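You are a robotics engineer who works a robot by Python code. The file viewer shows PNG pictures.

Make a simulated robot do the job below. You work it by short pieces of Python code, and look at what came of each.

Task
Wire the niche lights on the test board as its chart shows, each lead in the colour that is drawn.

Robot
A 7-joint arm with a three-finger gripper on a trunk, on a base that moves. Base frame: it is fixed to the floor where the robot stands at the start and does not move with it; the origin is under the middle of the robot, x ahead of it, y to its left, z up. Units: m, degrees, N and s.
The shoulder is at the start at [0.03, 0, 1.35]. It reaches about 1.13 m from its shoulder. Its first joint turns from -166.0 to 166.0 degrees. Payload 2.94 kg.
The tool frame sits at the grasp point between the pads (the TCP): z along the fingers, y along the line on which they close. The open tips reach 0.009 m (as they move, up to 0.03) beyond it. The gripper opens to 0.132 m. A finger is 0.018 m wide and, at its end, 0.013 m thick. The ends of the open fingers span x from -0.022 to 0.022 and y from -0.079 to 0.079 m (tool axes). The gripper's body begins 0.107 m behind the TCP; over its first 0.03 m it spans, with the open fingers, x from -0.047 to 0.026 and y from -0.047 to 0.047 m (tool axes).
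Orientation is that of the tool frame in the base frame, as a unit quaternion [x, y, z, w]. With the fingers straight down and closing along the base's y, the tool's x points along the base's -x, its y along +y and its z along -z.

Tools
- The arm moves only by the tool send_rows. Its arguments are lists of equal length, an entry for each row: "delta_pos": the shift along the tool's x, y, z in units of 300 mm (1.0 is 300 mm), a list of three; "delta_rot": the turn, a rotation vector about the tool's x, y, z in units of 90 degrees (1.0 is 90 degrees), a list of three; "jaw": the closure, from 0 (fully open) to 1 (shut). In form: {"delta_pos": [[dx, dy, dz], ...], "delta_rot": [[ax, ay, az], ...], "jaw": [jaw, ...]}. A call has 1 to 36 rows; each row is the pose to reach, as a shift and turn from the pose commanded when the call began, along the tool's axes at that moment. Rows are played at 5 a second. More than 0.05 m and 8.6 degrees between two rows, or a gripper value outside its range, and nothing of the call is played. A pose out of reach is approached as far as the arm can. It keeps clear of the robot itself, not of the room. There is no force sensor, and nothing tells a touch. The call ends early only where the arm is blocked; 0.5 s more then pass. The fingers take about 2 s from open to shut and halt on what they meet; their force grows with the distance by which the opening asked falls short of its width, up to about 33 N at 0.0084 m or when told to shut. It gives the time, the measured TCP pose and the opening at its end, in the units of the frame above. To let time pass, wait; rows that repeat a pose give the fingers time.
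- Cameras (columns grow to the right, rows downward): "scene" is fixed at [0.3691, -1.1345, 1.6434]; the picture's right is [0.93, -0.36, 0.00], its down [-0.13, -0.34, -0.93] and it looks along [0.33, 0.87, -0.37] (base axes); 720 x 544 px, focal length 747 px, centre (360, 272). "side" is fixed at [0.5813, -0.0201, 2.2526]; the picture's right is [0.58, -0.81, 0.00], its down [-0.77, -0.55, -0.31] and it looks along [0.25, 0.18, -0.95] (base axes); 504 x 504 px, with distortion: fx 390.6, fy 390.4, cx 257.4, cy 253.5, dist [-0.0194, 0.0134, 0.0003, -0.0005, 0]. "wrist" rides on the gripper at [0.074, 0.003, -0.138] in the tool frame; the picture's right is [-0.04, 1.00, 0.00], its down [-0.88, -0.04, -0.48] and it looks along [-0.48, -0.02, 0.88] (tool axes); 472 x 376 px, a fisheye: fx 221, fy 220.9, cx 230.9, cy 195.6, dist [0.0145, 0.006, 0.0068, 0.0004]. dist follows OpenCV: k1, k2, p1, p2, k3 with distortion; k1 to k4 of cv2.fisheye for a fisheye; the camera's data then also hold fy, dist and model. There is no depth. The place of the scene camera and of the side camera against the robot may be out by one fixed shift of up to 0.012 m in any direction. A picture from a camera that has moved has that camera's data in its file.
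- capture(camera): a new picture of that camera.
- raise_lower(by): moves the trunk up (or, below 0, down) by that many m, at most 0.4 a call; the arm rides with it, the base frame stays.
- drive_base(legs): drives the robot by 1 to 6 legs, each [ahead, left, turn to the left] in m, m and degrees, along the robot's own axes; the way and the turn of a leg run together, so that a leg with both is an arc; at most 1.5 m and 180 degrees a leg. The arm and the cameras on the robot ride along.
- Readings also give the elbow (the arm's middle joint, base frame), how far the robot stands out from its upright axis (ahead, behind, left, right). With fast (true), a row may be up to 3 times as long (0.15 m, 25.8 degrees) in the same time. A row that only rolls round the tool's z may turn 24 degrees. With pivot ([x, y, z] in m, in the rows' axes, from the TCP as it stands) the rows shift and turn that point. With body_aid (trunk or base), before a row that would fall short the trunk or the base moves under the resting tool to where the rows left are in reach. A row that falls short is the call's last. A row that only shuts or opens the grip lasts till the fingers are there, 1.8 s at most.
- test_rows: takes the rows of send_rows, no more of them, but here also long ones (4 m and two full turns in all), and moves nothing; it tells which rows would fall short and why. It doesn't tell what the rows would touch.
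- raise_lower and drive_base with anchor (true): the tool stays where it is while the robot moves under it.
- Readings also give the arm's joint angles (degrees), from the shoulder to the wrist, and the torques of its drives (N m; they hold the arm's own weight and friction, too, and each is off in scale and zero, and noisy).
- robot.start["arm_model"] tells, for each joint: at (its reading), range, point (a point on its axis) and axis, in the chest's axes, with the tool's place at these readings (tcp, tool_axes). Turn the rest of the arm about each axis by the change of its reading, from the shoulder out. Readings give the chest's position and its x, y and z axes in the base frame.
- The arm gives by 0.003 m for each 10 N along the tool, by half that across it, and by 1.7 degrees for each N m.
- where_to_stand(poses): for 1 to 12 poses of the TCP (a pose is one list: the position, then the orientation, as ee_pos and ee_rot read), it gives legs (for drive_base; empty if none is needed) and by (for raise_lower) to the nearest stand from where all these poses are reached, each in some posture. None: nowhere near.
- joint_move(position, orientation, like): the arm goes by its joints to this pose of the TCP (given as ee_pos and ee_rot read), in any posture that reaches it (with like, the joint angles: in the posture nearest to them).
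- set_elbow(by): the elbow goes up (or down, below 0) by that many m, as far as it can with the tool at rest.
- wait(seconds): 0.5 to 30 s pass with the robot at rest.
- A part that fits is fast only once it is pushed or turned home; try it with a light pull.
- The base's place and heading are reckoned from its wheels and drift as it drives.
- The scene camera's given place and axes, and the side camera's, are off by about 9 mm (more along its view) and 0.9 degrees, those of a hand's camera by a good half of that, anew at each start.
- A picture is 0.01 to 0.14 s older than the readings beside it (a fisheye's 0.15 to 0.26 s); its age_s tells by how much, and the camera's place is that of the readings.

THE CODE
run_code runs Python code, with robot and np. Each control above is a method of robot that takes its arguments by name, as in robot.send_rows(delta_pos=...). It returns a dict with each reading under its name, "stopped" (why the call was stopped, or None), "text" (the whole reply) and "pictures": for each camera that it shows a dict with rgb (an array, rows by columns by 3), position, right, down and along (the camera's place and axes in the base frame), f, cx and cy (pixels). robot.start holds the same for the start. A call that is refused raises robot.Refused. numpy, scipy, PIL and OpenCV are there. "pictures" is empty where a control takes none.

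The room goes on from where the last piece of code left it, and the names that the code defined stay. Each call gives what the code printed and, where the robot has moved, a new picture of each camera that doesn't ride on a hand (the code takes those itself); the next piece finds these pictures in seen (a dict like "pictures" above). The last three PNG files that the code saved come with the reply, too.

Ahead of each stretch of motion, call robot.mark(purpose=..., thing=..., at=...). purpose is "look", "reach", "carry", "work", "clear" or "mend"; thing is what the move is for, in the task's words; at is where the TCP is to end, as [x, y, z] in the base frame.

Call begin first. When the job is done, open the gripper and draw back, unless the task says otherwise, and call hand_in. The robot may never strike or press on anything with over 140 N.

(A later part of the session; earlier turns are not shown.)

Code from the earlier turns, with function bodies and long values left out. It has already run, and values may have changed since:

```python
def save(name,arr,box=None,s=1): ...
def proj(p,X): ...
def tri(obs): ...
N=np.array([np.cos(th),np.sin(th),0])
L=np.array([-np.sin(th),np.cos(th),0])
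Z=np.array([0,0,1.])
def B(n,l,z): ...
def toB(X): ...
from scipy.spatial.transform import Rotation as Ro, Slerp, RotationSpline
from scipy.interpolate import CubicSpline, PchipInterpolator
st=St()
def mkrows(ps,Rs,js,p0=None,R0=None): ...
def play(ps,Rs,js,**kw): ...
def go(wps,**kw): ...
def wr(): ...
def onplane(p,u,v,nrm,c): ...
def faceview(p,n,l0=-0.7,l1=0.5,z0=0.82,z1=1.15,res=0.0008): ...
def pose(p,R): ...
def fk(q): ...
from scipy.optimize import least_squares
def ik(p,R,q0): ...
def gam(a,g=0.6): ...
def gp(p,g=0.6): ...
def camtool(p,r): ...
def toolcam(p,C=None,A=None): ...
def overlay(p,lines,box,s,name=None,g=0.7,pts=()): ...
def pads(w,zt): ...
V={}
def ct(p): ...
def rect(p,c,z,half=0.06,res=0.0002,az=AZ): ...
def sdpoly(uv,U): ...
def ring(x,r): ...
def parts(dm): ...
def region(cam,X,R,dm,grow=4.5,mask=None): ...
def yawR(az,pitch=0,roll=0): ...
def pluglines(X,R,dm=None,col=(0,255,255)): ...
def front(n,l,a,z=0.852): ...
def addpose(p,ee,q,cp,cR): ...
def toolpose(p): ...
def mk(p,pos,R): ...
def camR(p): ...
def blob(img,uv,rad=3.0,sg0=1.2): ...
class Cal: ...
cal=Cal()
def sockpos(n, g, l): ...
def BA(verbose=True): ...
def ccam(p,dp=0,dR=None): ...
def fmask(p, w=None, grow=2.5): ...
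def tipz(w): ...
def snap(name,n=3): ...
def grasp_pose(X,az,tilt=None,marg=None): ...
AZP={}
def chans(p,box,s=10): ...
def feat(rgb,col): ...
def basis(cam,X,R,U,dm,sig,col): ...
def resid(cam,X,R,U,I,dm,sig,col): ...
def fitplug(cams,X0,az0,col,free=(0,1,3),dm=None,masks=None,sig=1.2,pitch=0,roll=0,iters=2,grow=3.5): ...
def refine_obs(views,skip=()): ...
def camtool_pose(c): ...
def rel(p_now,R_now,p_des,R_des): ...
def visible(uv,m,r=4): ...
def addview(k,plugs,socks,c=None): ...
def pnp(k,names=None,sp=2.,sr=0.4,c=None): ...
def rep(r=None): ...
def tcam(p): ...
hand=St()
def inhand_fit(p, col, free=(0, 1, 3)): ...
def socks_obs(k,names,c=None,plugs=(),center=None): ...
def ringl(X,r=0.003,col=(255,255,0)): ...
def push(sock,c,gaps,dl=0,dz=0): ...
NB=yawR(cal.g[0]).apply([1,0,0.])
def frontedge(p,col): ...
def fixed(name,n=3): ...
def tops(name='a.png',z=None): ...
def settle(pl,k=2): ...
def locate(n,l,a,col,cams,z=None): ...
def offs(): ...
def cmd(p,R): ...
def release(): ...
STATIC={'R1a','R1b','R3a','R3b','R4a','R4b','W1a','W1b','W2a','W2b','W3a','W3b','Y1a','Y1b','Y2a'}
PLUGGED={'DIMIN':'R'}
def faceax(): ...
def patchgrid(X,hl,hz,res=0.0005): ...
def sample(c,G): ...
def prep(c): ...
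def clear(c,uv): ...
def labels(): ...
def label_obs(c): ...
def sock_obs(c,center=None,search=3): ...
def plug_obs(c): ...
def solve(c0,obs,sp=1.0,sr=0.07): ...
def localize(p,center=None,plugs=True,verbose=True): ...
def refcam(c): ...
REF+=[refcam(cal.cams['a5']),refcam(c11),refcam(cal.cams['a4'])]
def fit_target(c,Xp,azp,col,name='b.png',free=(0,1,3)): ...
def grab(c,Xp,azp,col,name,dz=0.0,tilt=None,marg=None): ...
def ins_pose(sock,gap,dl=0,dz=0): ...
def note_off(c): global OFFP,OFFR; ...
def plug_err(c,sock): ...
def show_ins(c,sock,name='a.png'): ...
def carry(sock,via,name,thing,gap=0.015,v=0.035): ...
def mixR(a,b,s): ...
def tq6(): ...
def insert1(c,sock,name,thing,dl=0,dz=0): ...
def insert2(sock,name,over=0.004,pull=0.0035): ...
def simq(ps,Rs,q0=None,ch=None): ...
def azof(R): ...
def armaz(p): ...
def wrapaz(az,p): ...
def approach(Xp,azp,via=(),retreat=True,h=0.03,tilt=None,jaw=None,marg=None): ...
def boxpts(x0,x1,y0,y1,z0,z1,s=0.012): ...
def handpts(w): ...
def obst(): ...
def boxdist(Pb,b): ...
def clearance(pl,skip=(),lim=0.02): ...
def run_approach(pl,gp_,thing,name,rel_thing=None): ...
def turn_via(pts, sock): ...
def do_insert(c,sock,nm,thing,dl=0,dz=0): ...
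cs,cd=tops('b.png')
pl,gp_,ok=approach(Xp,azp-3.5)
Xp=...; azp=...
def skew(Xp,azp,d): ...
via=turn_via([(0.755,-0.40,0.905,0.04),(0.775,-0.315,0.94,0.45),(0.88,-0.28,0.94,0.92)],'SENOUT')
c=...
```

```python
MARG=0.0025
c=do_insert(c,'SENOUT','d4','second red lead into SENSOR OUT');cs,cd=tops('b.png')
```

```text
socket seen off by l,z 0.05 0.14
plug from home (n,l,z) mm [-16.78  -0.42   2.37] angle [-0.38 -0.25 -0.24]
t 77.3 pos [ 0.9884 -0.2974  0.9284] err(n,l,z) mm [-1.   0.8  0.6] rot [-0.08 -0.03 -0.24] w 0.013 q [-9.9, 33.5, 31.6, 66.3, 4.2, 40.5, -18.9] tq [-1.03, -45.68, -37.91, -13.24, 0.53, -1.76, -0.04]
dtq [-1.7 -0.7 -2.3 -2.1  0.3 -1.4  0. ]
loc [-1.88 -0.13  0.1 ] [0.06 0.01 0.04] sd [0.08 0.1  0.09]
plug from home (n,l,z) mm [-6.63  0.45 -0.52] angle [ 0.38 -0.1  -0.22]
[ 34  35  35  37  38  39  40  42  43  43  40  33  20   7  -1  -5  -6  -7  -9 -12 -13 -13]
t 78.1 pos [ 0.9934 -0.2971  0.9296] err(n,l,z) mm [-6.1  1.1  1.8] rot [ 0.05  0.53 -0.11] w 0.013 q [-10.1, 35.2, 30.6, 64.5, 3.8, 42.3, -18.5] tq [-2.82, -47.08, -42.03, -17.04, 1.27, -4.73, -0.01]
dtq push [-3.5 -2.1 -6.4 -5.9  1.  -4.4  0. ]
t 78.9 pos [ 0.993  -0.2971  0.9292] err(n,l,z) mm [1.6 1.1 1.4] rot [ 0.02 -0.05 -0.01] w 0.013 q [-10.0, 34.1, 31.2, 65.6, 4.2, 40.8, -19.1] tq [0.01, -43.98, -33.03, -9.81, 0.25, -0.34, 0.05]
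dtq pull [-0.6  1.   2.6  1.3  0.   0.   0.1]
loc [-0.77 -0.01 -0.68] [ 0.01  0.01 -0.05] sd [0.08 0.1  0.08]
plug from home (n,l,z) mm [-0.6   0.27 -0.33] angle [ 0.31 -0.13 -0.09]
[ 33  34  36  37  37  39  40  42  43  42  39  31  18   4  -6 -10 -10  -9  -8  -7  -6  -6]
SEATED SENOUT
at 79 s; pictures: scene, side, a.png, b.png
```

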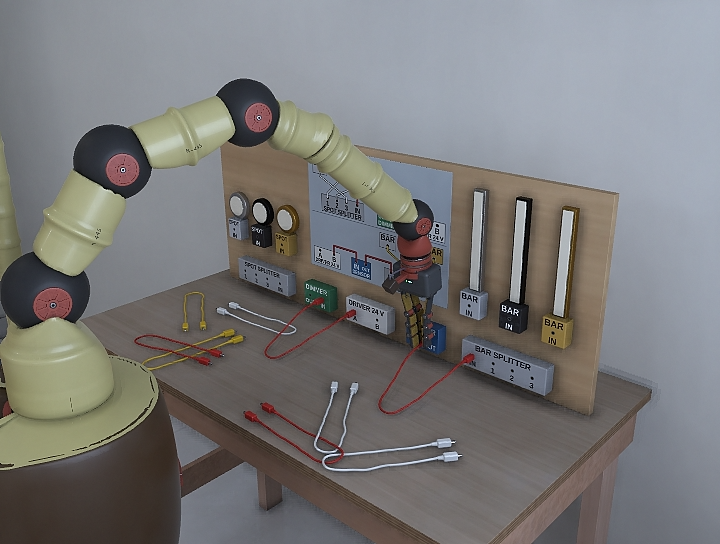

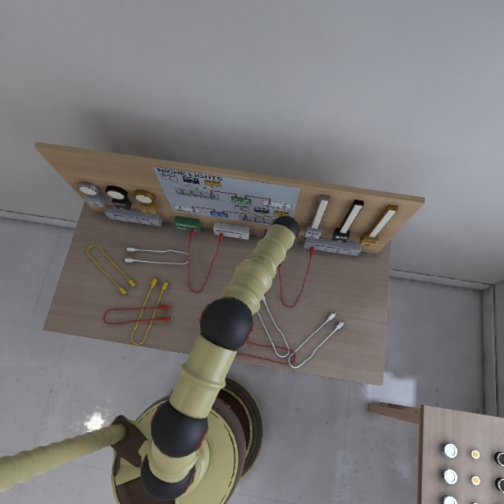

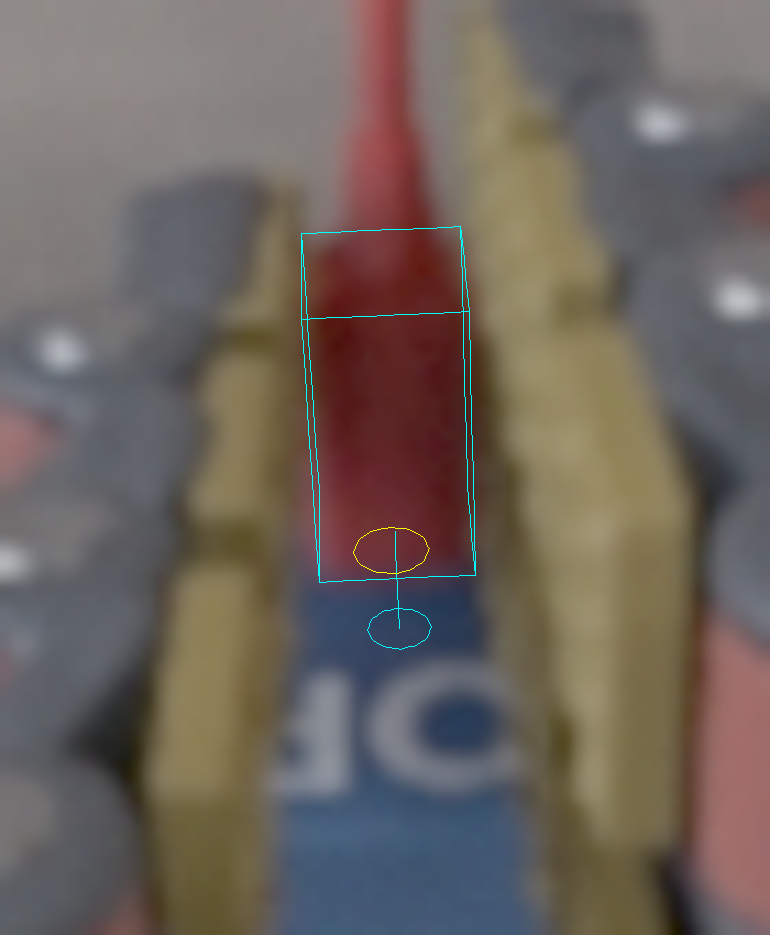

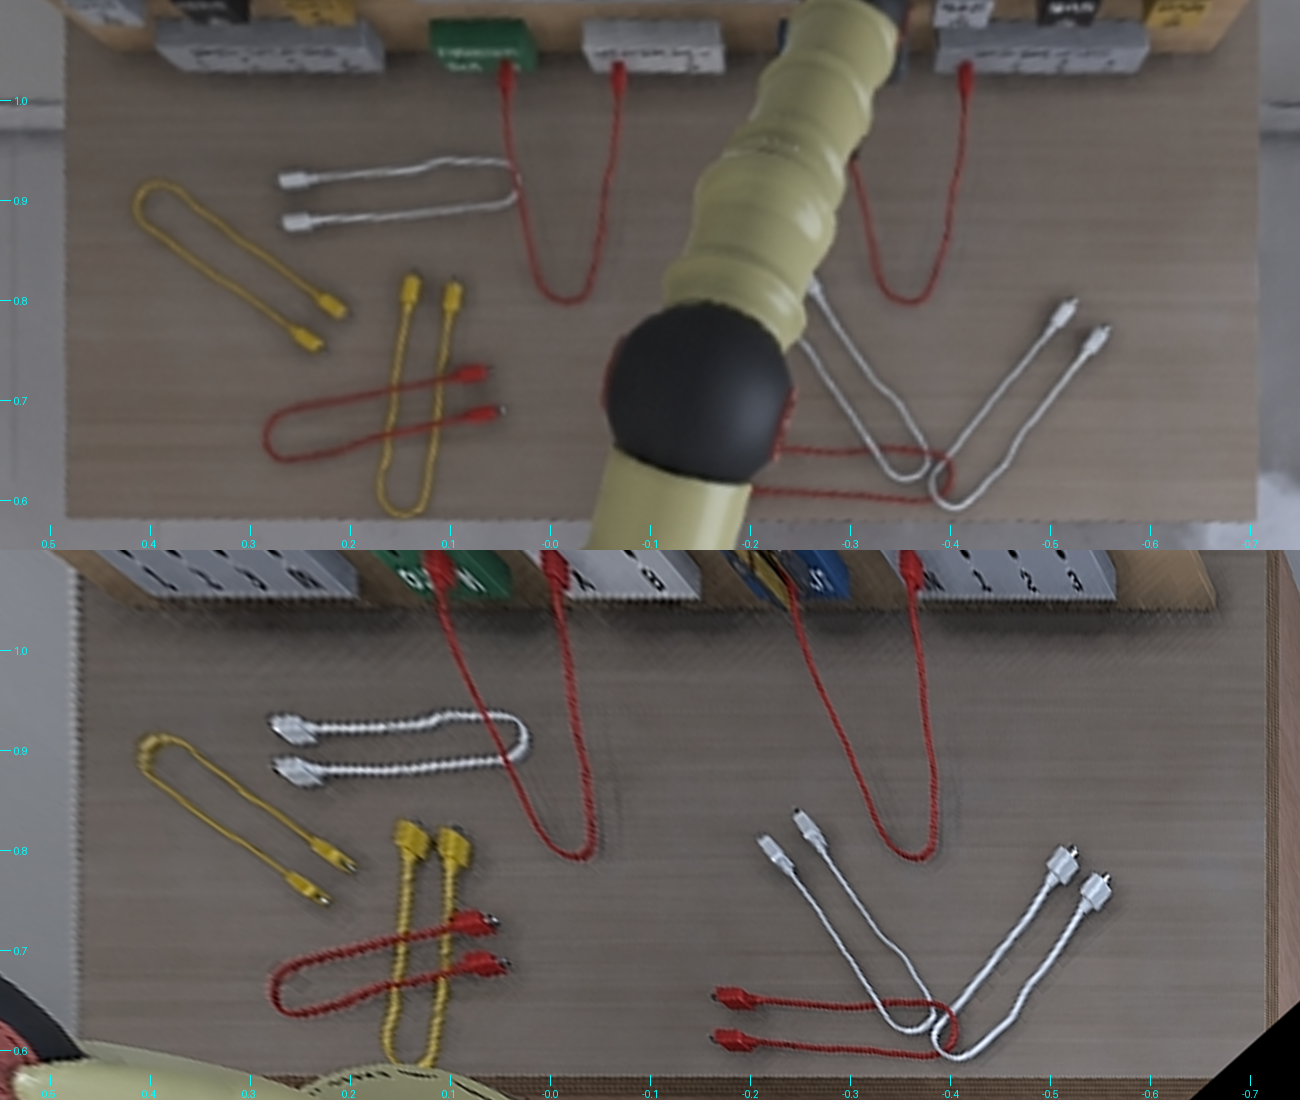

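```python
play([st.p-NB*0.002]*2,[st.R]*2,[1.]*2);rep();p=snap('d5',3);c=localize(p,plugs=False,verbose=False);e=plug_err(c,'SENOUT')
def insert2(sock,name,over=0.005):
    hp,hR=hand.home[0][0],hand.home[1][0]
    ps=[hp+NB*d for d in(-0.002,0.001,over,over)]
    play(ps,[hR]*4,[1.]*4);rep();d6=tq6()-hand.t0[5];print('dtq push',np.round(np.array(st.last['joint torques'])-hand.t0,1))
    back=np.clip((abs(d6)+1.2)/0.6,5,11)/1000
    ps=[hp+NB*d for d in(over-back*0.6,over-back,over-back)]
    play(ps,[hR]*3,[1.]*3);rep();print('dtq pull',np.round(np.array(st.last['joint torques'])-hand.t0,1))
    p=snap(name,3);c2=localize(p,plugs=False,verbose=False);e=plug_err(c2,sock);print(frontedge(p,hand.col));show_ins(c2,sock);return c2,e
Xp,azp=locate(0.761,0.244,-126,'Y',[cs,cd])
pl,gp_,ok=approach(Xp,azp-1,via=[B(0.87,-0.15,0.985),B(0.79,0.12,0.96)]);clearance(pl)
STATIC.discard('Y1b')
if ok and e[0]>-0.0012:
    c=run_approach(pl,gp_,'yellow lead','e1','second red lead');Xp,azp=fit_target(c,Xp,azp,'Y')
```

```text
t 79.4 pos [ 0.9929 -0.2972  0.9291] err(n,l,z) mm [3.4 1.  1.3] rot [ 0.07 -0.31  0.02] w 0.013 q [-9.9, 33.7, 31.4, 65.9, 4.4, 40.4, -19.4] tq [1.41, -43.96, -31.88, -8.41, -0.14, 0.66, 0.08]
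loc [-0.47  0.04 -0.07] [-0.11 -0.01  0.  ] sd [0.1  0.13 0.08]
plug from home (n,l,z) mm [-0.6   0.21 -0.34] angle [ 0.24 -0.34  0.02]
plug [0.7608 0.242  0.8535] -125.9 5.98
20 every row is in reach
q end [[-63.9  27.8  37.7  71.6  -2.2  50.4 165.9   0. ]
 [-64.1  29.7  38.8  71.2  -2.6  48.1 166.5   0. ]]
clearance {'SEN': (0.0094, 0), 'plug SENOUT': (0.007, 0)}
t 85.4 pos [0.7741 0.258  0.9066] err(n,l,z) mm [-0.7  0.9 -2.5] rot [-0.16 -0.12  0.09] w 0.0273 q [-64.0, 27.3, 37.9, 72.0, -2.6, 50.1, 166.2] tq [0.57, -43.05, -33.61, -9.4, -0.08, 0.41, -0.04]
loc [2.32 4.56 0.02] [ 0. -0. -0.] sd [0.46 0.28 0.78]
W1b(0.1,0.1) W1a(-0.1,-0.0)
off (array([-1.558 , -4.9032,  2.3709]), array([ 0.1865,  0.0122, -0.1228]))
target moved [-1.   2.5  0. ] 0.7 fit 5.51 [0. 0.]
at 85 s; pictures: scene, side, a.png, b.png
```

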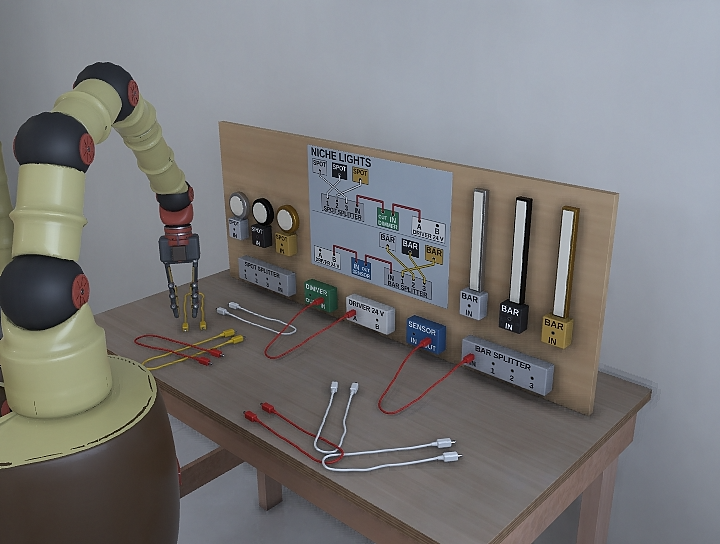

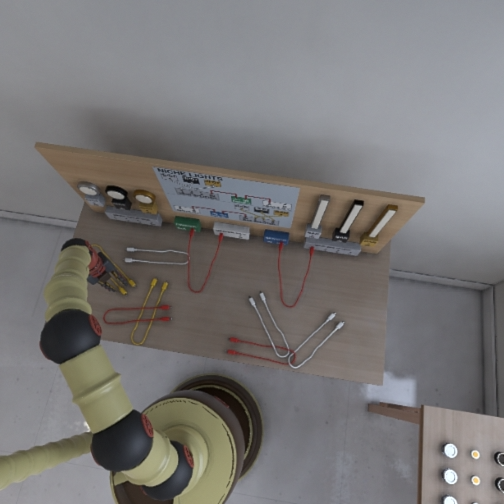

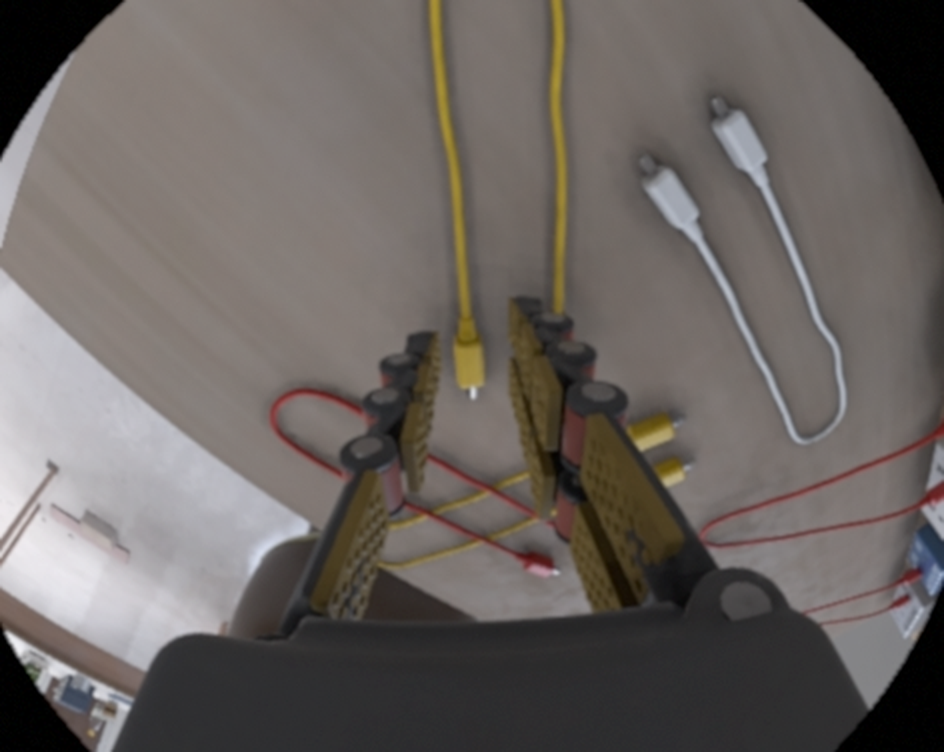

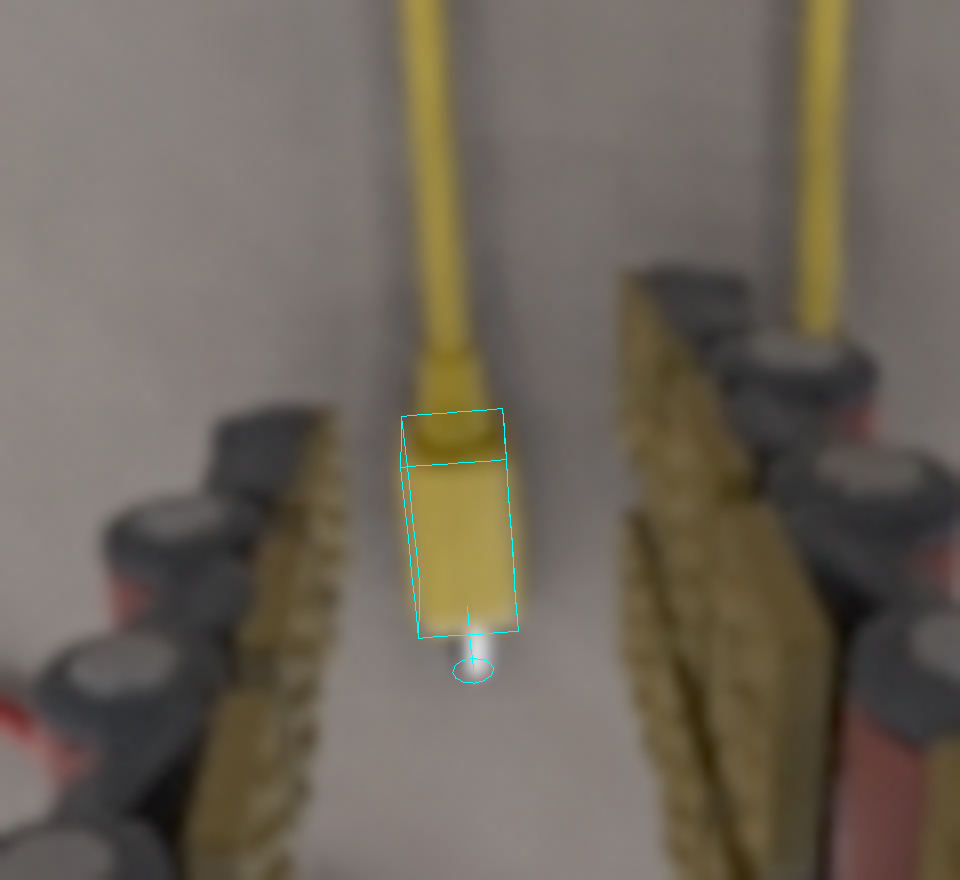

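```python
def plug_obs(c,extra=()):
    obs=[]
    for n in list(STATIC)+list(extra):
        uv=proj(c,cal.P[n])
        if np.linalg.norm(cal.P[n]-c['position'])>0.5 or not visible(uv,c['mask'],3): continue
        a=AZP[n];x,e=fitplug([c],cal.P[n]+yawR(a).apply([0.012,0,0]),a,n[0],masks=[c['mask']],sig=1.0 if n[0]=='W' else 1.45,iters=3)
        obs.append((n,cal.P[n],proj(c,x[:3]/1000-yawR(x[3]).apply([0.012,0,0])),0.3))
    return obs
STATIC|={'Y1b','Y2b'}
c=localize(V['e1']);note_off(c);STATIC.discard('Y1b')
overlay(c,sum([pluglines(cal.P[n]+yawR(AZP[n]).apply([0.012,0,0]),yawR(AZP[n])) for n in ('Y1b','Y2a','Y2b','R1b','W1a','W1b')],[]),(200,30,420,310),4,'a.png')
Xp,azp=fit_target(c,Xp,azp,'Y')
```

```text
loc [ 2.5   3.37 -0.44] [0.01 0.   0.39] sd [0.21 0.21 0.35]
R1b(0.0,0.2) W1b(0.3,0.3) Y1b(-0.8,-0.5) W1a(-0.1,-0.0)
off (array([-1.7311, -3.7202,  2.8305]), array([ 0.1741,  0.0122, -0.5143]))
target moved [ 0.5 -1.1  0. ] 0.4 fit 5.46 [0. 0.]
at 85 s; pictures: a.png, b.png
```

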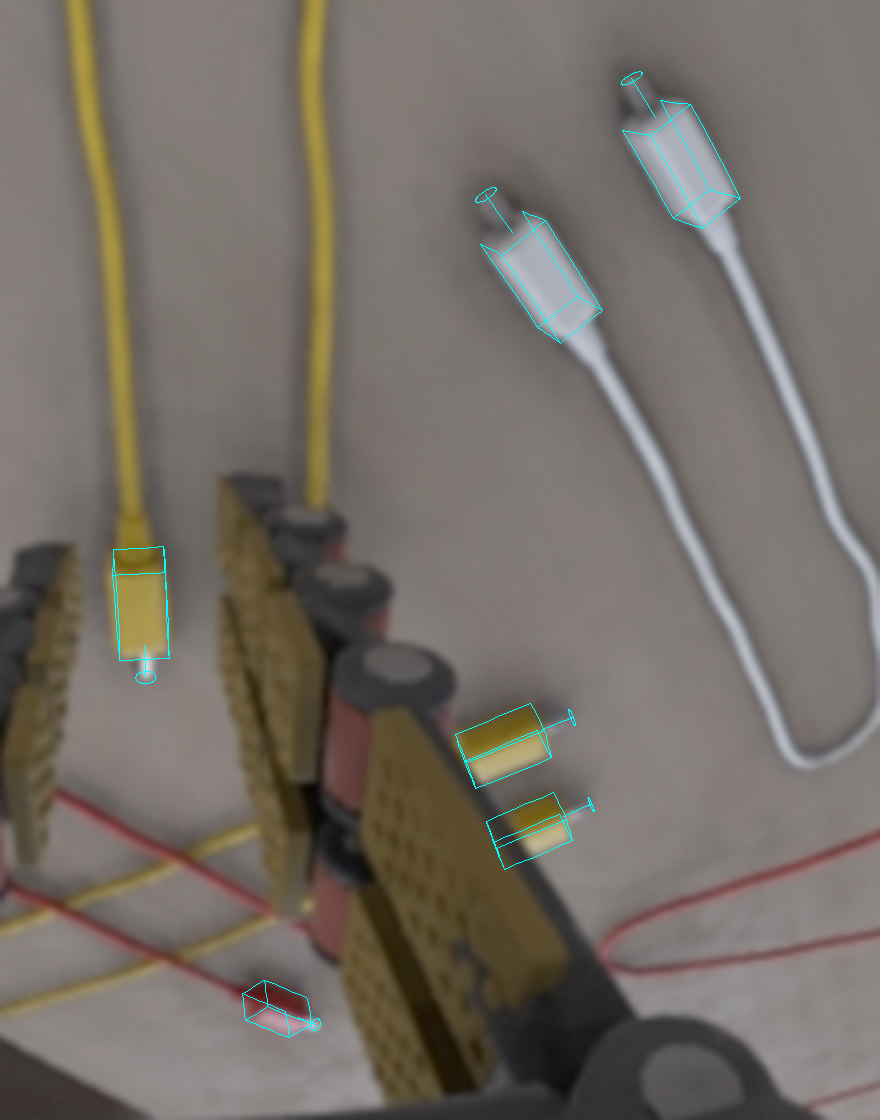

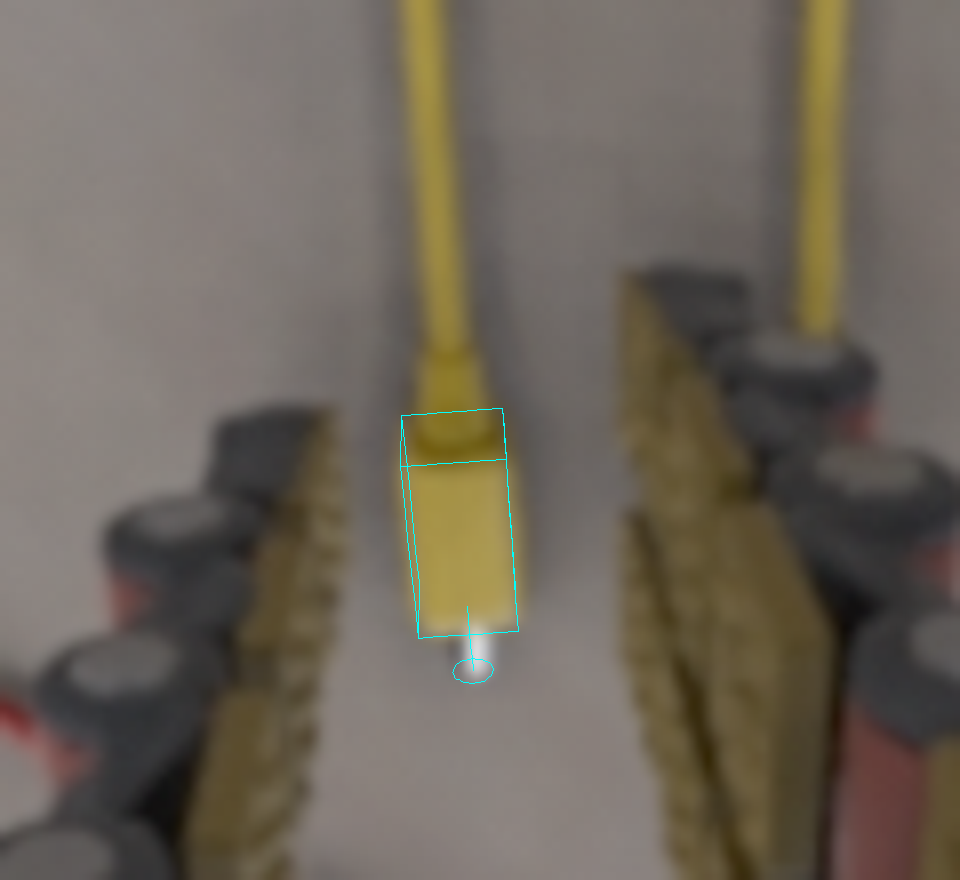

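```python
def solve(c0,obs,sp=1.5,sr=0.09,sz=0.25):
    p0,R0=camtool_pose(c0);pri=np.r_[sp*1.3,sp*1.3,sp*0.7,sr,sr,sz]
    def cam(x):
        R=Ro.from_rotvec(x[3:],degrees=True)*R0;return mk(c0,p0+x[:3]/1000+R.apply(cal.C),R*cal.Rc)
    if not obs: return c0,np.zeros(6),pri,np.zeros((0,2))
    X=np.array([o[1] for o in obs]);U=np.array([o[2] for o in obs]);sg=np.array([o[3] for o in obs])[:,None]
    def f(x): return np.r_[((proj(cam(x),X)-U)/sg).ravel(),x/pri]
    s=least_squares(f,np.zeros(6),loss='soft_l1');s=least_squares(f,s.x,loss='cauchy',f_scale=2)
    e=U-proj(cam(s.x),X);J=np.stack([(f(s.x+1e-3*d)-f(s.x))/1e-3 for d in np.eye(6)],1)
    return cam(s.x),s.x,np.sqrt(np.diag(np.linalg.inv(J.T@J))),e
c=localize(V['e1']);Xp,azp=fit_target(c,Xp,azp,'Y');STATIC.discard('Y1a')
c=grab(c,*skew(Xp,azp,-1),'Y','e2');note_off(c)
```

```text
loc [ 2.57  3.56 -0.59] [ 0.01 -0.    0.33] sd [0.33 0.28 0.51]
R1b(-0.1,0.0) W1b(0.3,0.1) W1a(-0.2,-0.1)
target moved [0.1 0.3 0. ] -0.1 fit 5.44 [0. 0.]
t 87.7 pos [0.7682 0.2555 0.8812] err(n,l,z) mm [ 0.3  2.3 -2.6] rot [-0.09  0.08  0.21] w 0.0128 q [-64.1, 28.4, 39.0, 72.2, -2.7, 47.8, 166.0] tq [0.37, -42.74, -33.91, -9.4, -0.05, 0.47, 0.02]
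loc [1.85 1.54 0.13] [ 0.02 -0.01  0.2 ] sd [0.32 0.25 0.46]
R1b(-0.1,0.0) W1b(0.2,-0.0) W1a(-0.2,0.1)
at grasp [ 0.2  -0.23  0.86]
in hand [-23.9511  -0.1183  31.7778] yaw [-179.7538   -8.0068  179.8574]
[62 64 65 66 66 67 67 68 68 68 63 53 35 15  0 -7 -8 -6 -2  2  4  6]
off (array([-2.0009, -3.6725,  2.1297]), array([ 0.052 , -0.1705, -0.3165]))
at 88 s; pictures: scene, side, b.png, a.png
```

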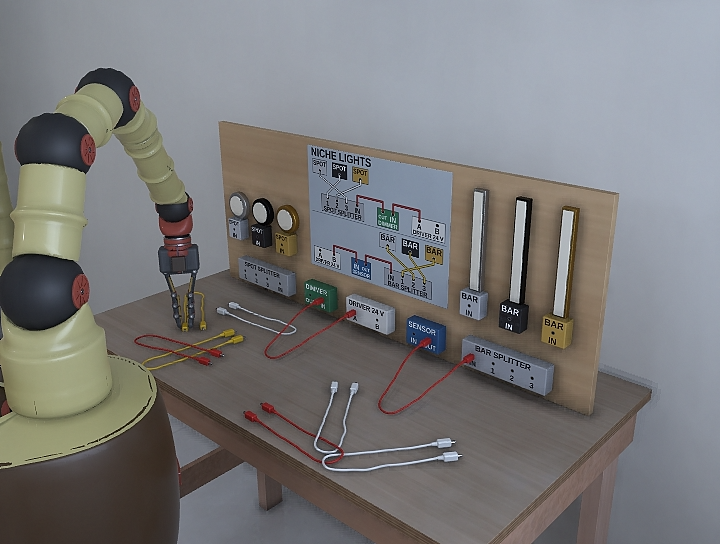

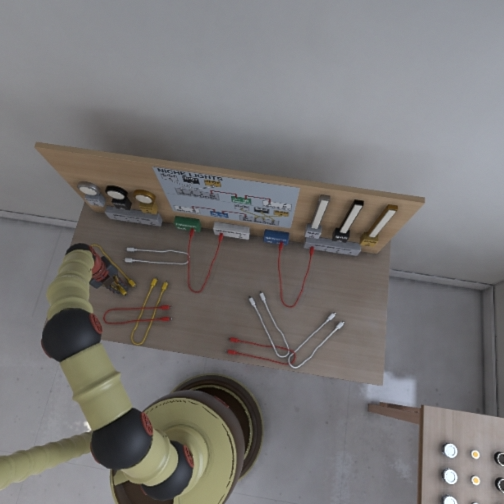

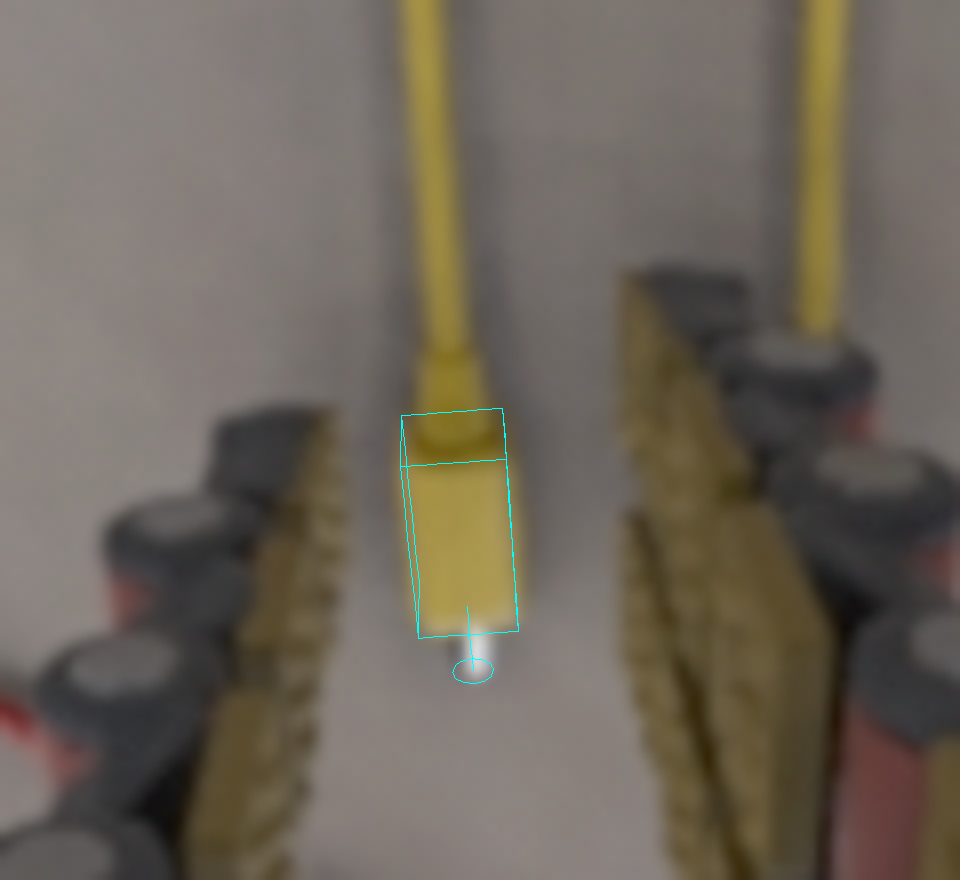

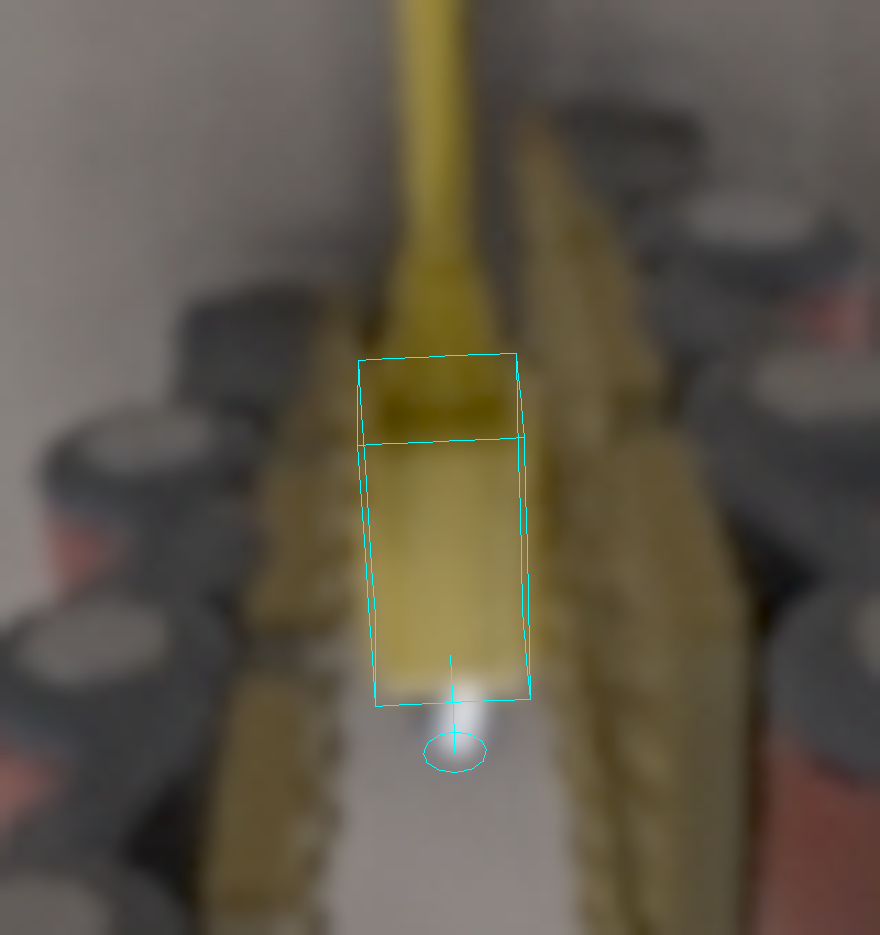

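```python
hand.X[2]-=0.0003
def plan(wps,v=0.04,w=7.5,nmin=2,p0=None,R0=None,j0=None,e0=2.5,e1=2.5):
    P=[st.p if p0 is None else p0]+[np.array(x[0],float) for x in wps]; R=[st.R if R0 is None else R0]+[x[1] for x in wps]; J=[st.jaw if j0 is None else j0]
    for x in wps: J.append(J[-1] if len(x)<3 or x[2] is None else x[2])
    c=[0]
    for i in range(1,len(P)):
        c.append(c[-1]+max(np.linalg.norm(P[i]-P[i-1])/v,np.degrees((R[i-1].inv()*R[i]).magnitude())/w,0.3))
    c=np.array(c); fb=PchipInterpolator(c,toB(np.array(P))); fr=Slerp(c,Ro.concatenate(R))
    n=max(nmin,int(np.ceil(c[-1])))
    while True:
        k=np.arange(n)+0.5; sp=np.minimum(1,np.minimum(k/e0,(n-k)/e1)); s=np.cumsum(sp)/sp.sum()*c[-1]; s[-1]=c[-1]; s=np.minimum(s,c[-1])
        ps=fb(s)@np.array([N,L,Z]); Rs=[fr(x) for x in s]
        dp=np.linalg.norm(np.diff(np.vstack([P[0],ps]),axis=0),axis=1).max()
        RR=[R[0]]+Rs; dr=max(np.degrees((RR[i].inv()*RR[i+1]).magnitude()) for i in range(n))
        if dp<=min(0.049,v*1.2) and dr<=min(8.4,w*1.12): break
        n+=1
    return list(ps),Rs,list(np.interp(s,c,J))
def test(pl):
    k=max(1,int(np.ceil(len(pl[0])/35)));sub=[x[::-1][::k][::-1] for x in pl];t=robot.test_rows(**mkrows(*sub))['text'];print(len(pl[0]),t);return t.startswith('every')
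via=turn_via([(0.772,0.26,0.95,0.03),(0.77,0.26,1.25,0.55),(0.76,0.17,1.375,0.85),(0.76,-0.2,1.385,1),(0.74,-0.62,1.375,1)],None)
pl=settle(plan([(a,b,1.) for a,b in via],v=0.046,e1=6),1);clearance(pl)
if test(pl):
    robot.mark(purpose='carry',thing='yellow lead',at=ins_pose('BS3',0)[0].tolist());play(*pl);rep();p=snap('e3',3);print(frontedge(p,'Y'));save('a.png',gam(p['rgb'],0.8),None,2)
```

```text
clearance {'table': (0.0117, 0)}
41 every row is in reach
t 98.0 pos [ 0.7362 -0.6223  1.3781] err(n,l,z) mm [-1.8  1.4  1. ] rot [ 0.02 -0.2   0.15] w 0.0133 q [25.5, 23.2, 9.7, 51.7, 6.6, 90.0, -51.1] tq [0.45, -39.79, -33.95, -13.68, 0.31, 0.02, -0.01]
[46 48 50 52 54 55 57 59 60 60 55 44 27 11  2 -1  2  6 13 19 23 25]
at 98 s; pictures: scene, side, a.png
```

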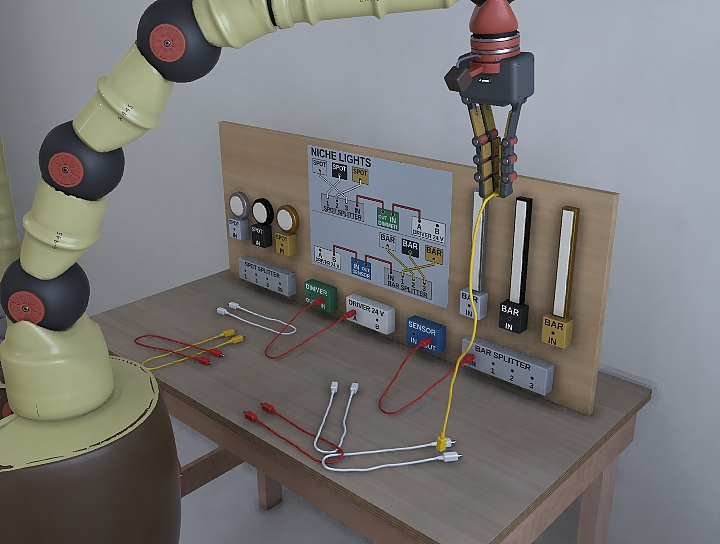

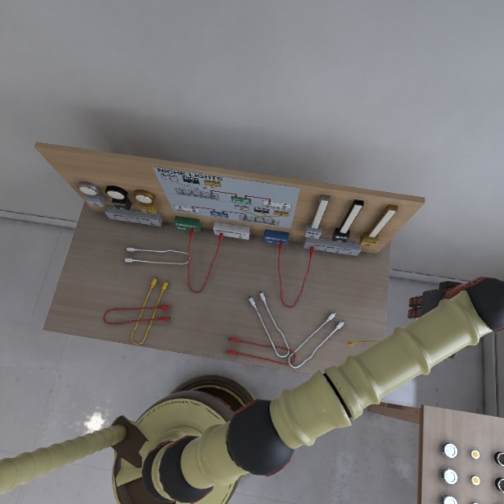

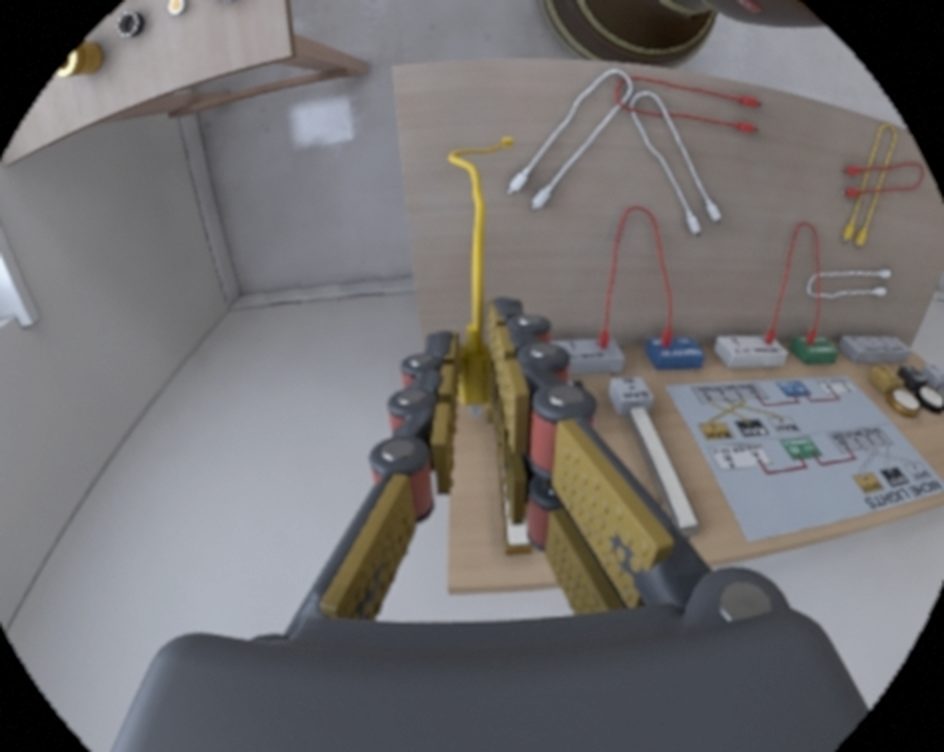

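```python
cs,cd=fixed('scene'),fixed('side');cw=ccam(V['e3'])
X,e=tri([(cs,441.5,443.5),(cd,350,343),(cw,253.5,71)]);print(toB(X),e)
print(toB(tri([(cs,472,280),(cw,226,78)])[0]))
save('a.png',cs['rgb'],(420,410,470,470),14)
```

```text
[ 0.6951 -0.5693  0.9239] [0.0019, 0.0027, 0.0037]
[ 0.6761 -0.6276  1.2334]
at 101 s; pictures: a.png
```

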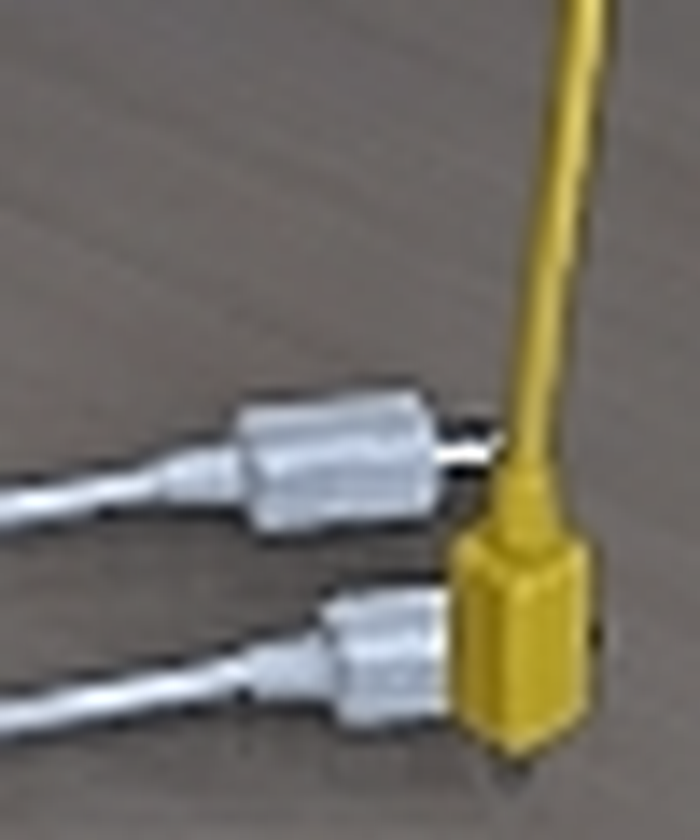

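```python
S_=robot.capture(camera='scene')['pictures']['scene'];print(np.abs(S_['rgb'].astype(int)-cs['rgb'])[425:460,430:455].mean())
OFFP=B(0.0005,-0.001,-0.0008);OFFR=Ro.from_rotvec(B(0.1,0.15,-0.05),degrees=True)
via=turn_via([(0.682,-0.668,1.335,1),(0.78,-0.645,1.262,1),(0.88,-0.60,1.15,1),(0.932,-0.565,1.02,1)],None)
tp,tR=cmd(*ins_pose('BS3',0.0));clearance(plan([(a,b,1.) for a,b in via]+[(tp-NB*0.037,tR,1.),(tp,tR,1.)]))
def carry(sock,via,name,thing,gap=0.015,v=0.035,e0=2.5):
    tp,tR=cmd(*ins_pose(sock,gap))
    pl=settle(plan([(a,b,1.) for a,b in via]+[(tp-NB*0.018+Z*0.003,tR,1.),(tp,tR,1.)],v=v,e0=e0,e1=3.5))
    if not test(pl): raise Exception('reach')
    robot.mark(purpose='carry',thing=thing,at=ins_pose(sock,0)[0].tolist())
    play(*pl);rep();p=snap(name,4);c=localize(p,center=sock,plugs=False);note_off(c);plug_err(c,sock);print(frontedge(p,hand.col));show_ins(c,sock);save('b.png',gam(p['rgb'],0.8),None,2);return c
c=carry('BS3',via,'e4','yellow lead')
```

```text
1.4011428571428572
clearance {'BS': (0.0048, 18), 'barG': (0.0108, 18), 'barB': (0.0149, 18), 'barGlamp': (0.0121, 18)}
23 every row is in reach
t 106.7 pos [ 0.9771 -0.5514  0.9282] err(n,l,z) mm [ 1.1 -0.1 -0.4] rot [-0.17 -0.13 -0.13] w 0.0133 q [8.2, 51.0, 21.3, 46.8, 5.5, 54.0, -37.1] tq [0.52, -54.18, -38.94, -12.75, 0.31, -0.16, -0.03]
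loc [-1.82  1.76 -0.56] [ 0.02 -0.03  0.03] sd [0.19 0.16 0.2 ]
SENIN(-0.0,-0.1) BS3(0.1,-0.0) barS(0.1,0.1) BSIN_t(-0.6,-0.1) barS_b(-0.5,0.1)
off (array([ 0.7059, -2.5708,  0.6987]), array([0.1724, 0.1535, 0.1336]))
plug from home (n,l,z) mm [-15.21   1.45  -1.5 ] angle [-0.07 -0.   -0.18]
[ 44  45  46  48  50  53  55  56  58  57  52  40  22   6  -5  -9 -11 -12 -12 -13 -13 -13]
at 107 s; pictures: scene, side, a.png, b.png
```

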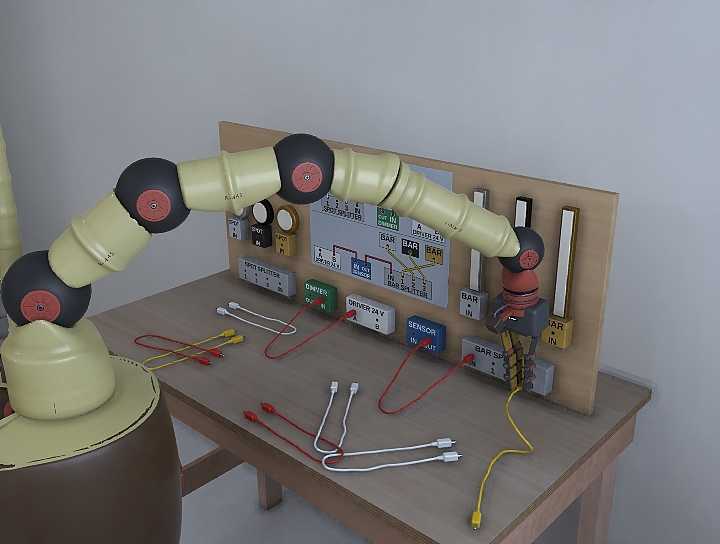

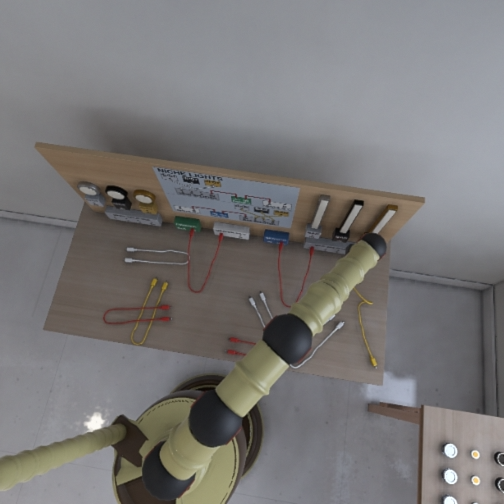

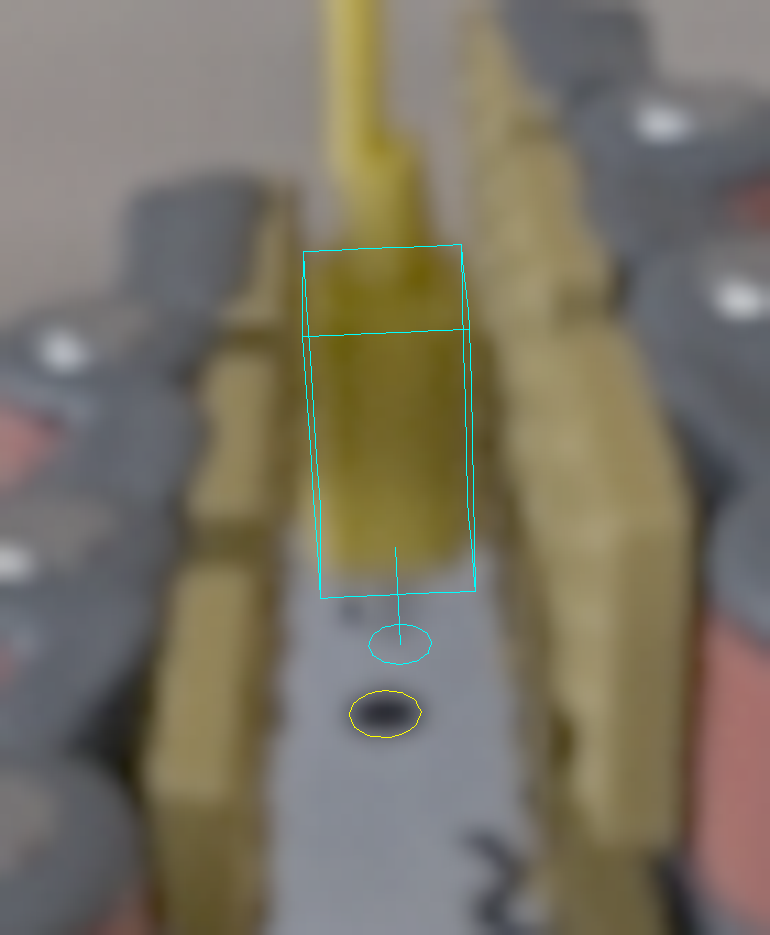

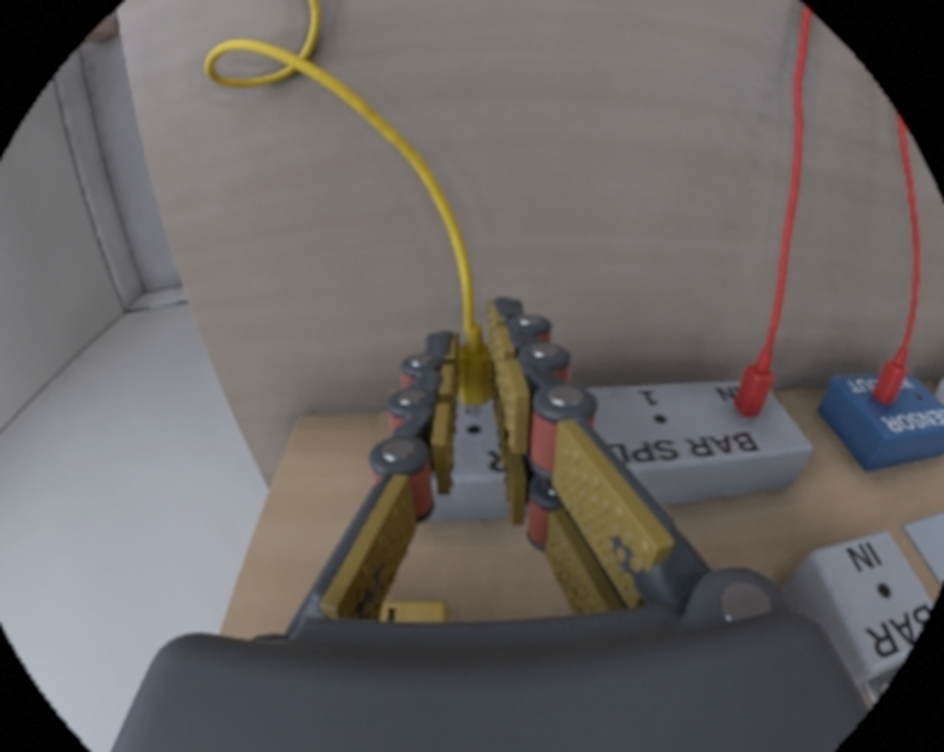

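```python
c=do_insert(c,'BS3','e5','yellow lead into BAR SPLITTER 3',dl=0.0002);cs,cd=tops('b.png')
```

```text
socket seen off by l,z 0.08 -0.06
plug from home (n,l,z) mm [-15.21   1.36  -1.5 ] angle [-0.07 -0.   -0.18]
t 108.2 pos [ 0.9856 -0.55    0.9317] err(n,l,z) mm [-0.6  2.6  1.6] rot [-0.1   0.18  0.4 ] w 0.0133 q [7.8, 53.1, 19.8, 44.6, 5.4, 55.9, -37.1] tq [1.07, -56.24, -40.7, -14.03, 0.2, -1.4, 0.0]
dtq [ 0.6 -2.1 -1.8 -1.3 -0.1 -1.2  0. ]
loc [-2.29 -1.44 -1.63] [ 0.04  0.01 -0.04] sd [0.17 0.14 0.19]
plug from home (n,l,z) mm [-7.09 -1.18  0.1 ] angle [0.06 0.3  0.43]
[ 41  41  42  43  44  46  48  49  50  50  46  36  21   6  -4  -7  -7  -8  -8  -9 -10 -11]
t 109.1 pos [ 0.9938 -0.5505  0.9312] err(n,l,z) mm [-2.5  2.2  1.1] rot [0.11 0.6  0.41] w 0.0133 q [7.5, 55.5, 18.3, 42.4, 5.2, 57.8, -36.8] tq [0.25, -57.08, -42.12, -15.81, 0.78, -3.48, 0.09]
dtq push [-0.3 -2.9 -3.2 -3.1  0.5 -3.3  0.1]
t 109.7 pos [ 0.9933 -0.5503  0.9307] err(n,l,z) mm [4.6 2.4 0.6] rot [-0.23 -0.38  0.28] w 0.0133 q [7.7, 53.5, 19.6, 44.2, 5.7, 55.7, -37.2] tq [4.01, -54.38, -36.66, -11.13, -0.97, 0.98, 0.11]
dtq pull [ 3.5 -0.2  2.3  1.6 -1.3  1.1  0.1]
loc [-1.47 -0.34 -0.91] [0.01 0.45 0.13] sd [0.15 0.13 0.18]
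plug from home (n,l,z) mm [0.8  0.35 0.36] angle [0.16 0.19 0.57]
[42 42 43 44 46 48 50 52 54 53 50 39 23  7 -3 -6 -7 -6 -6 -5 -5 -6]
SEATED BS3
at 110 s; pictures: scene, side, a.png, b.png
```

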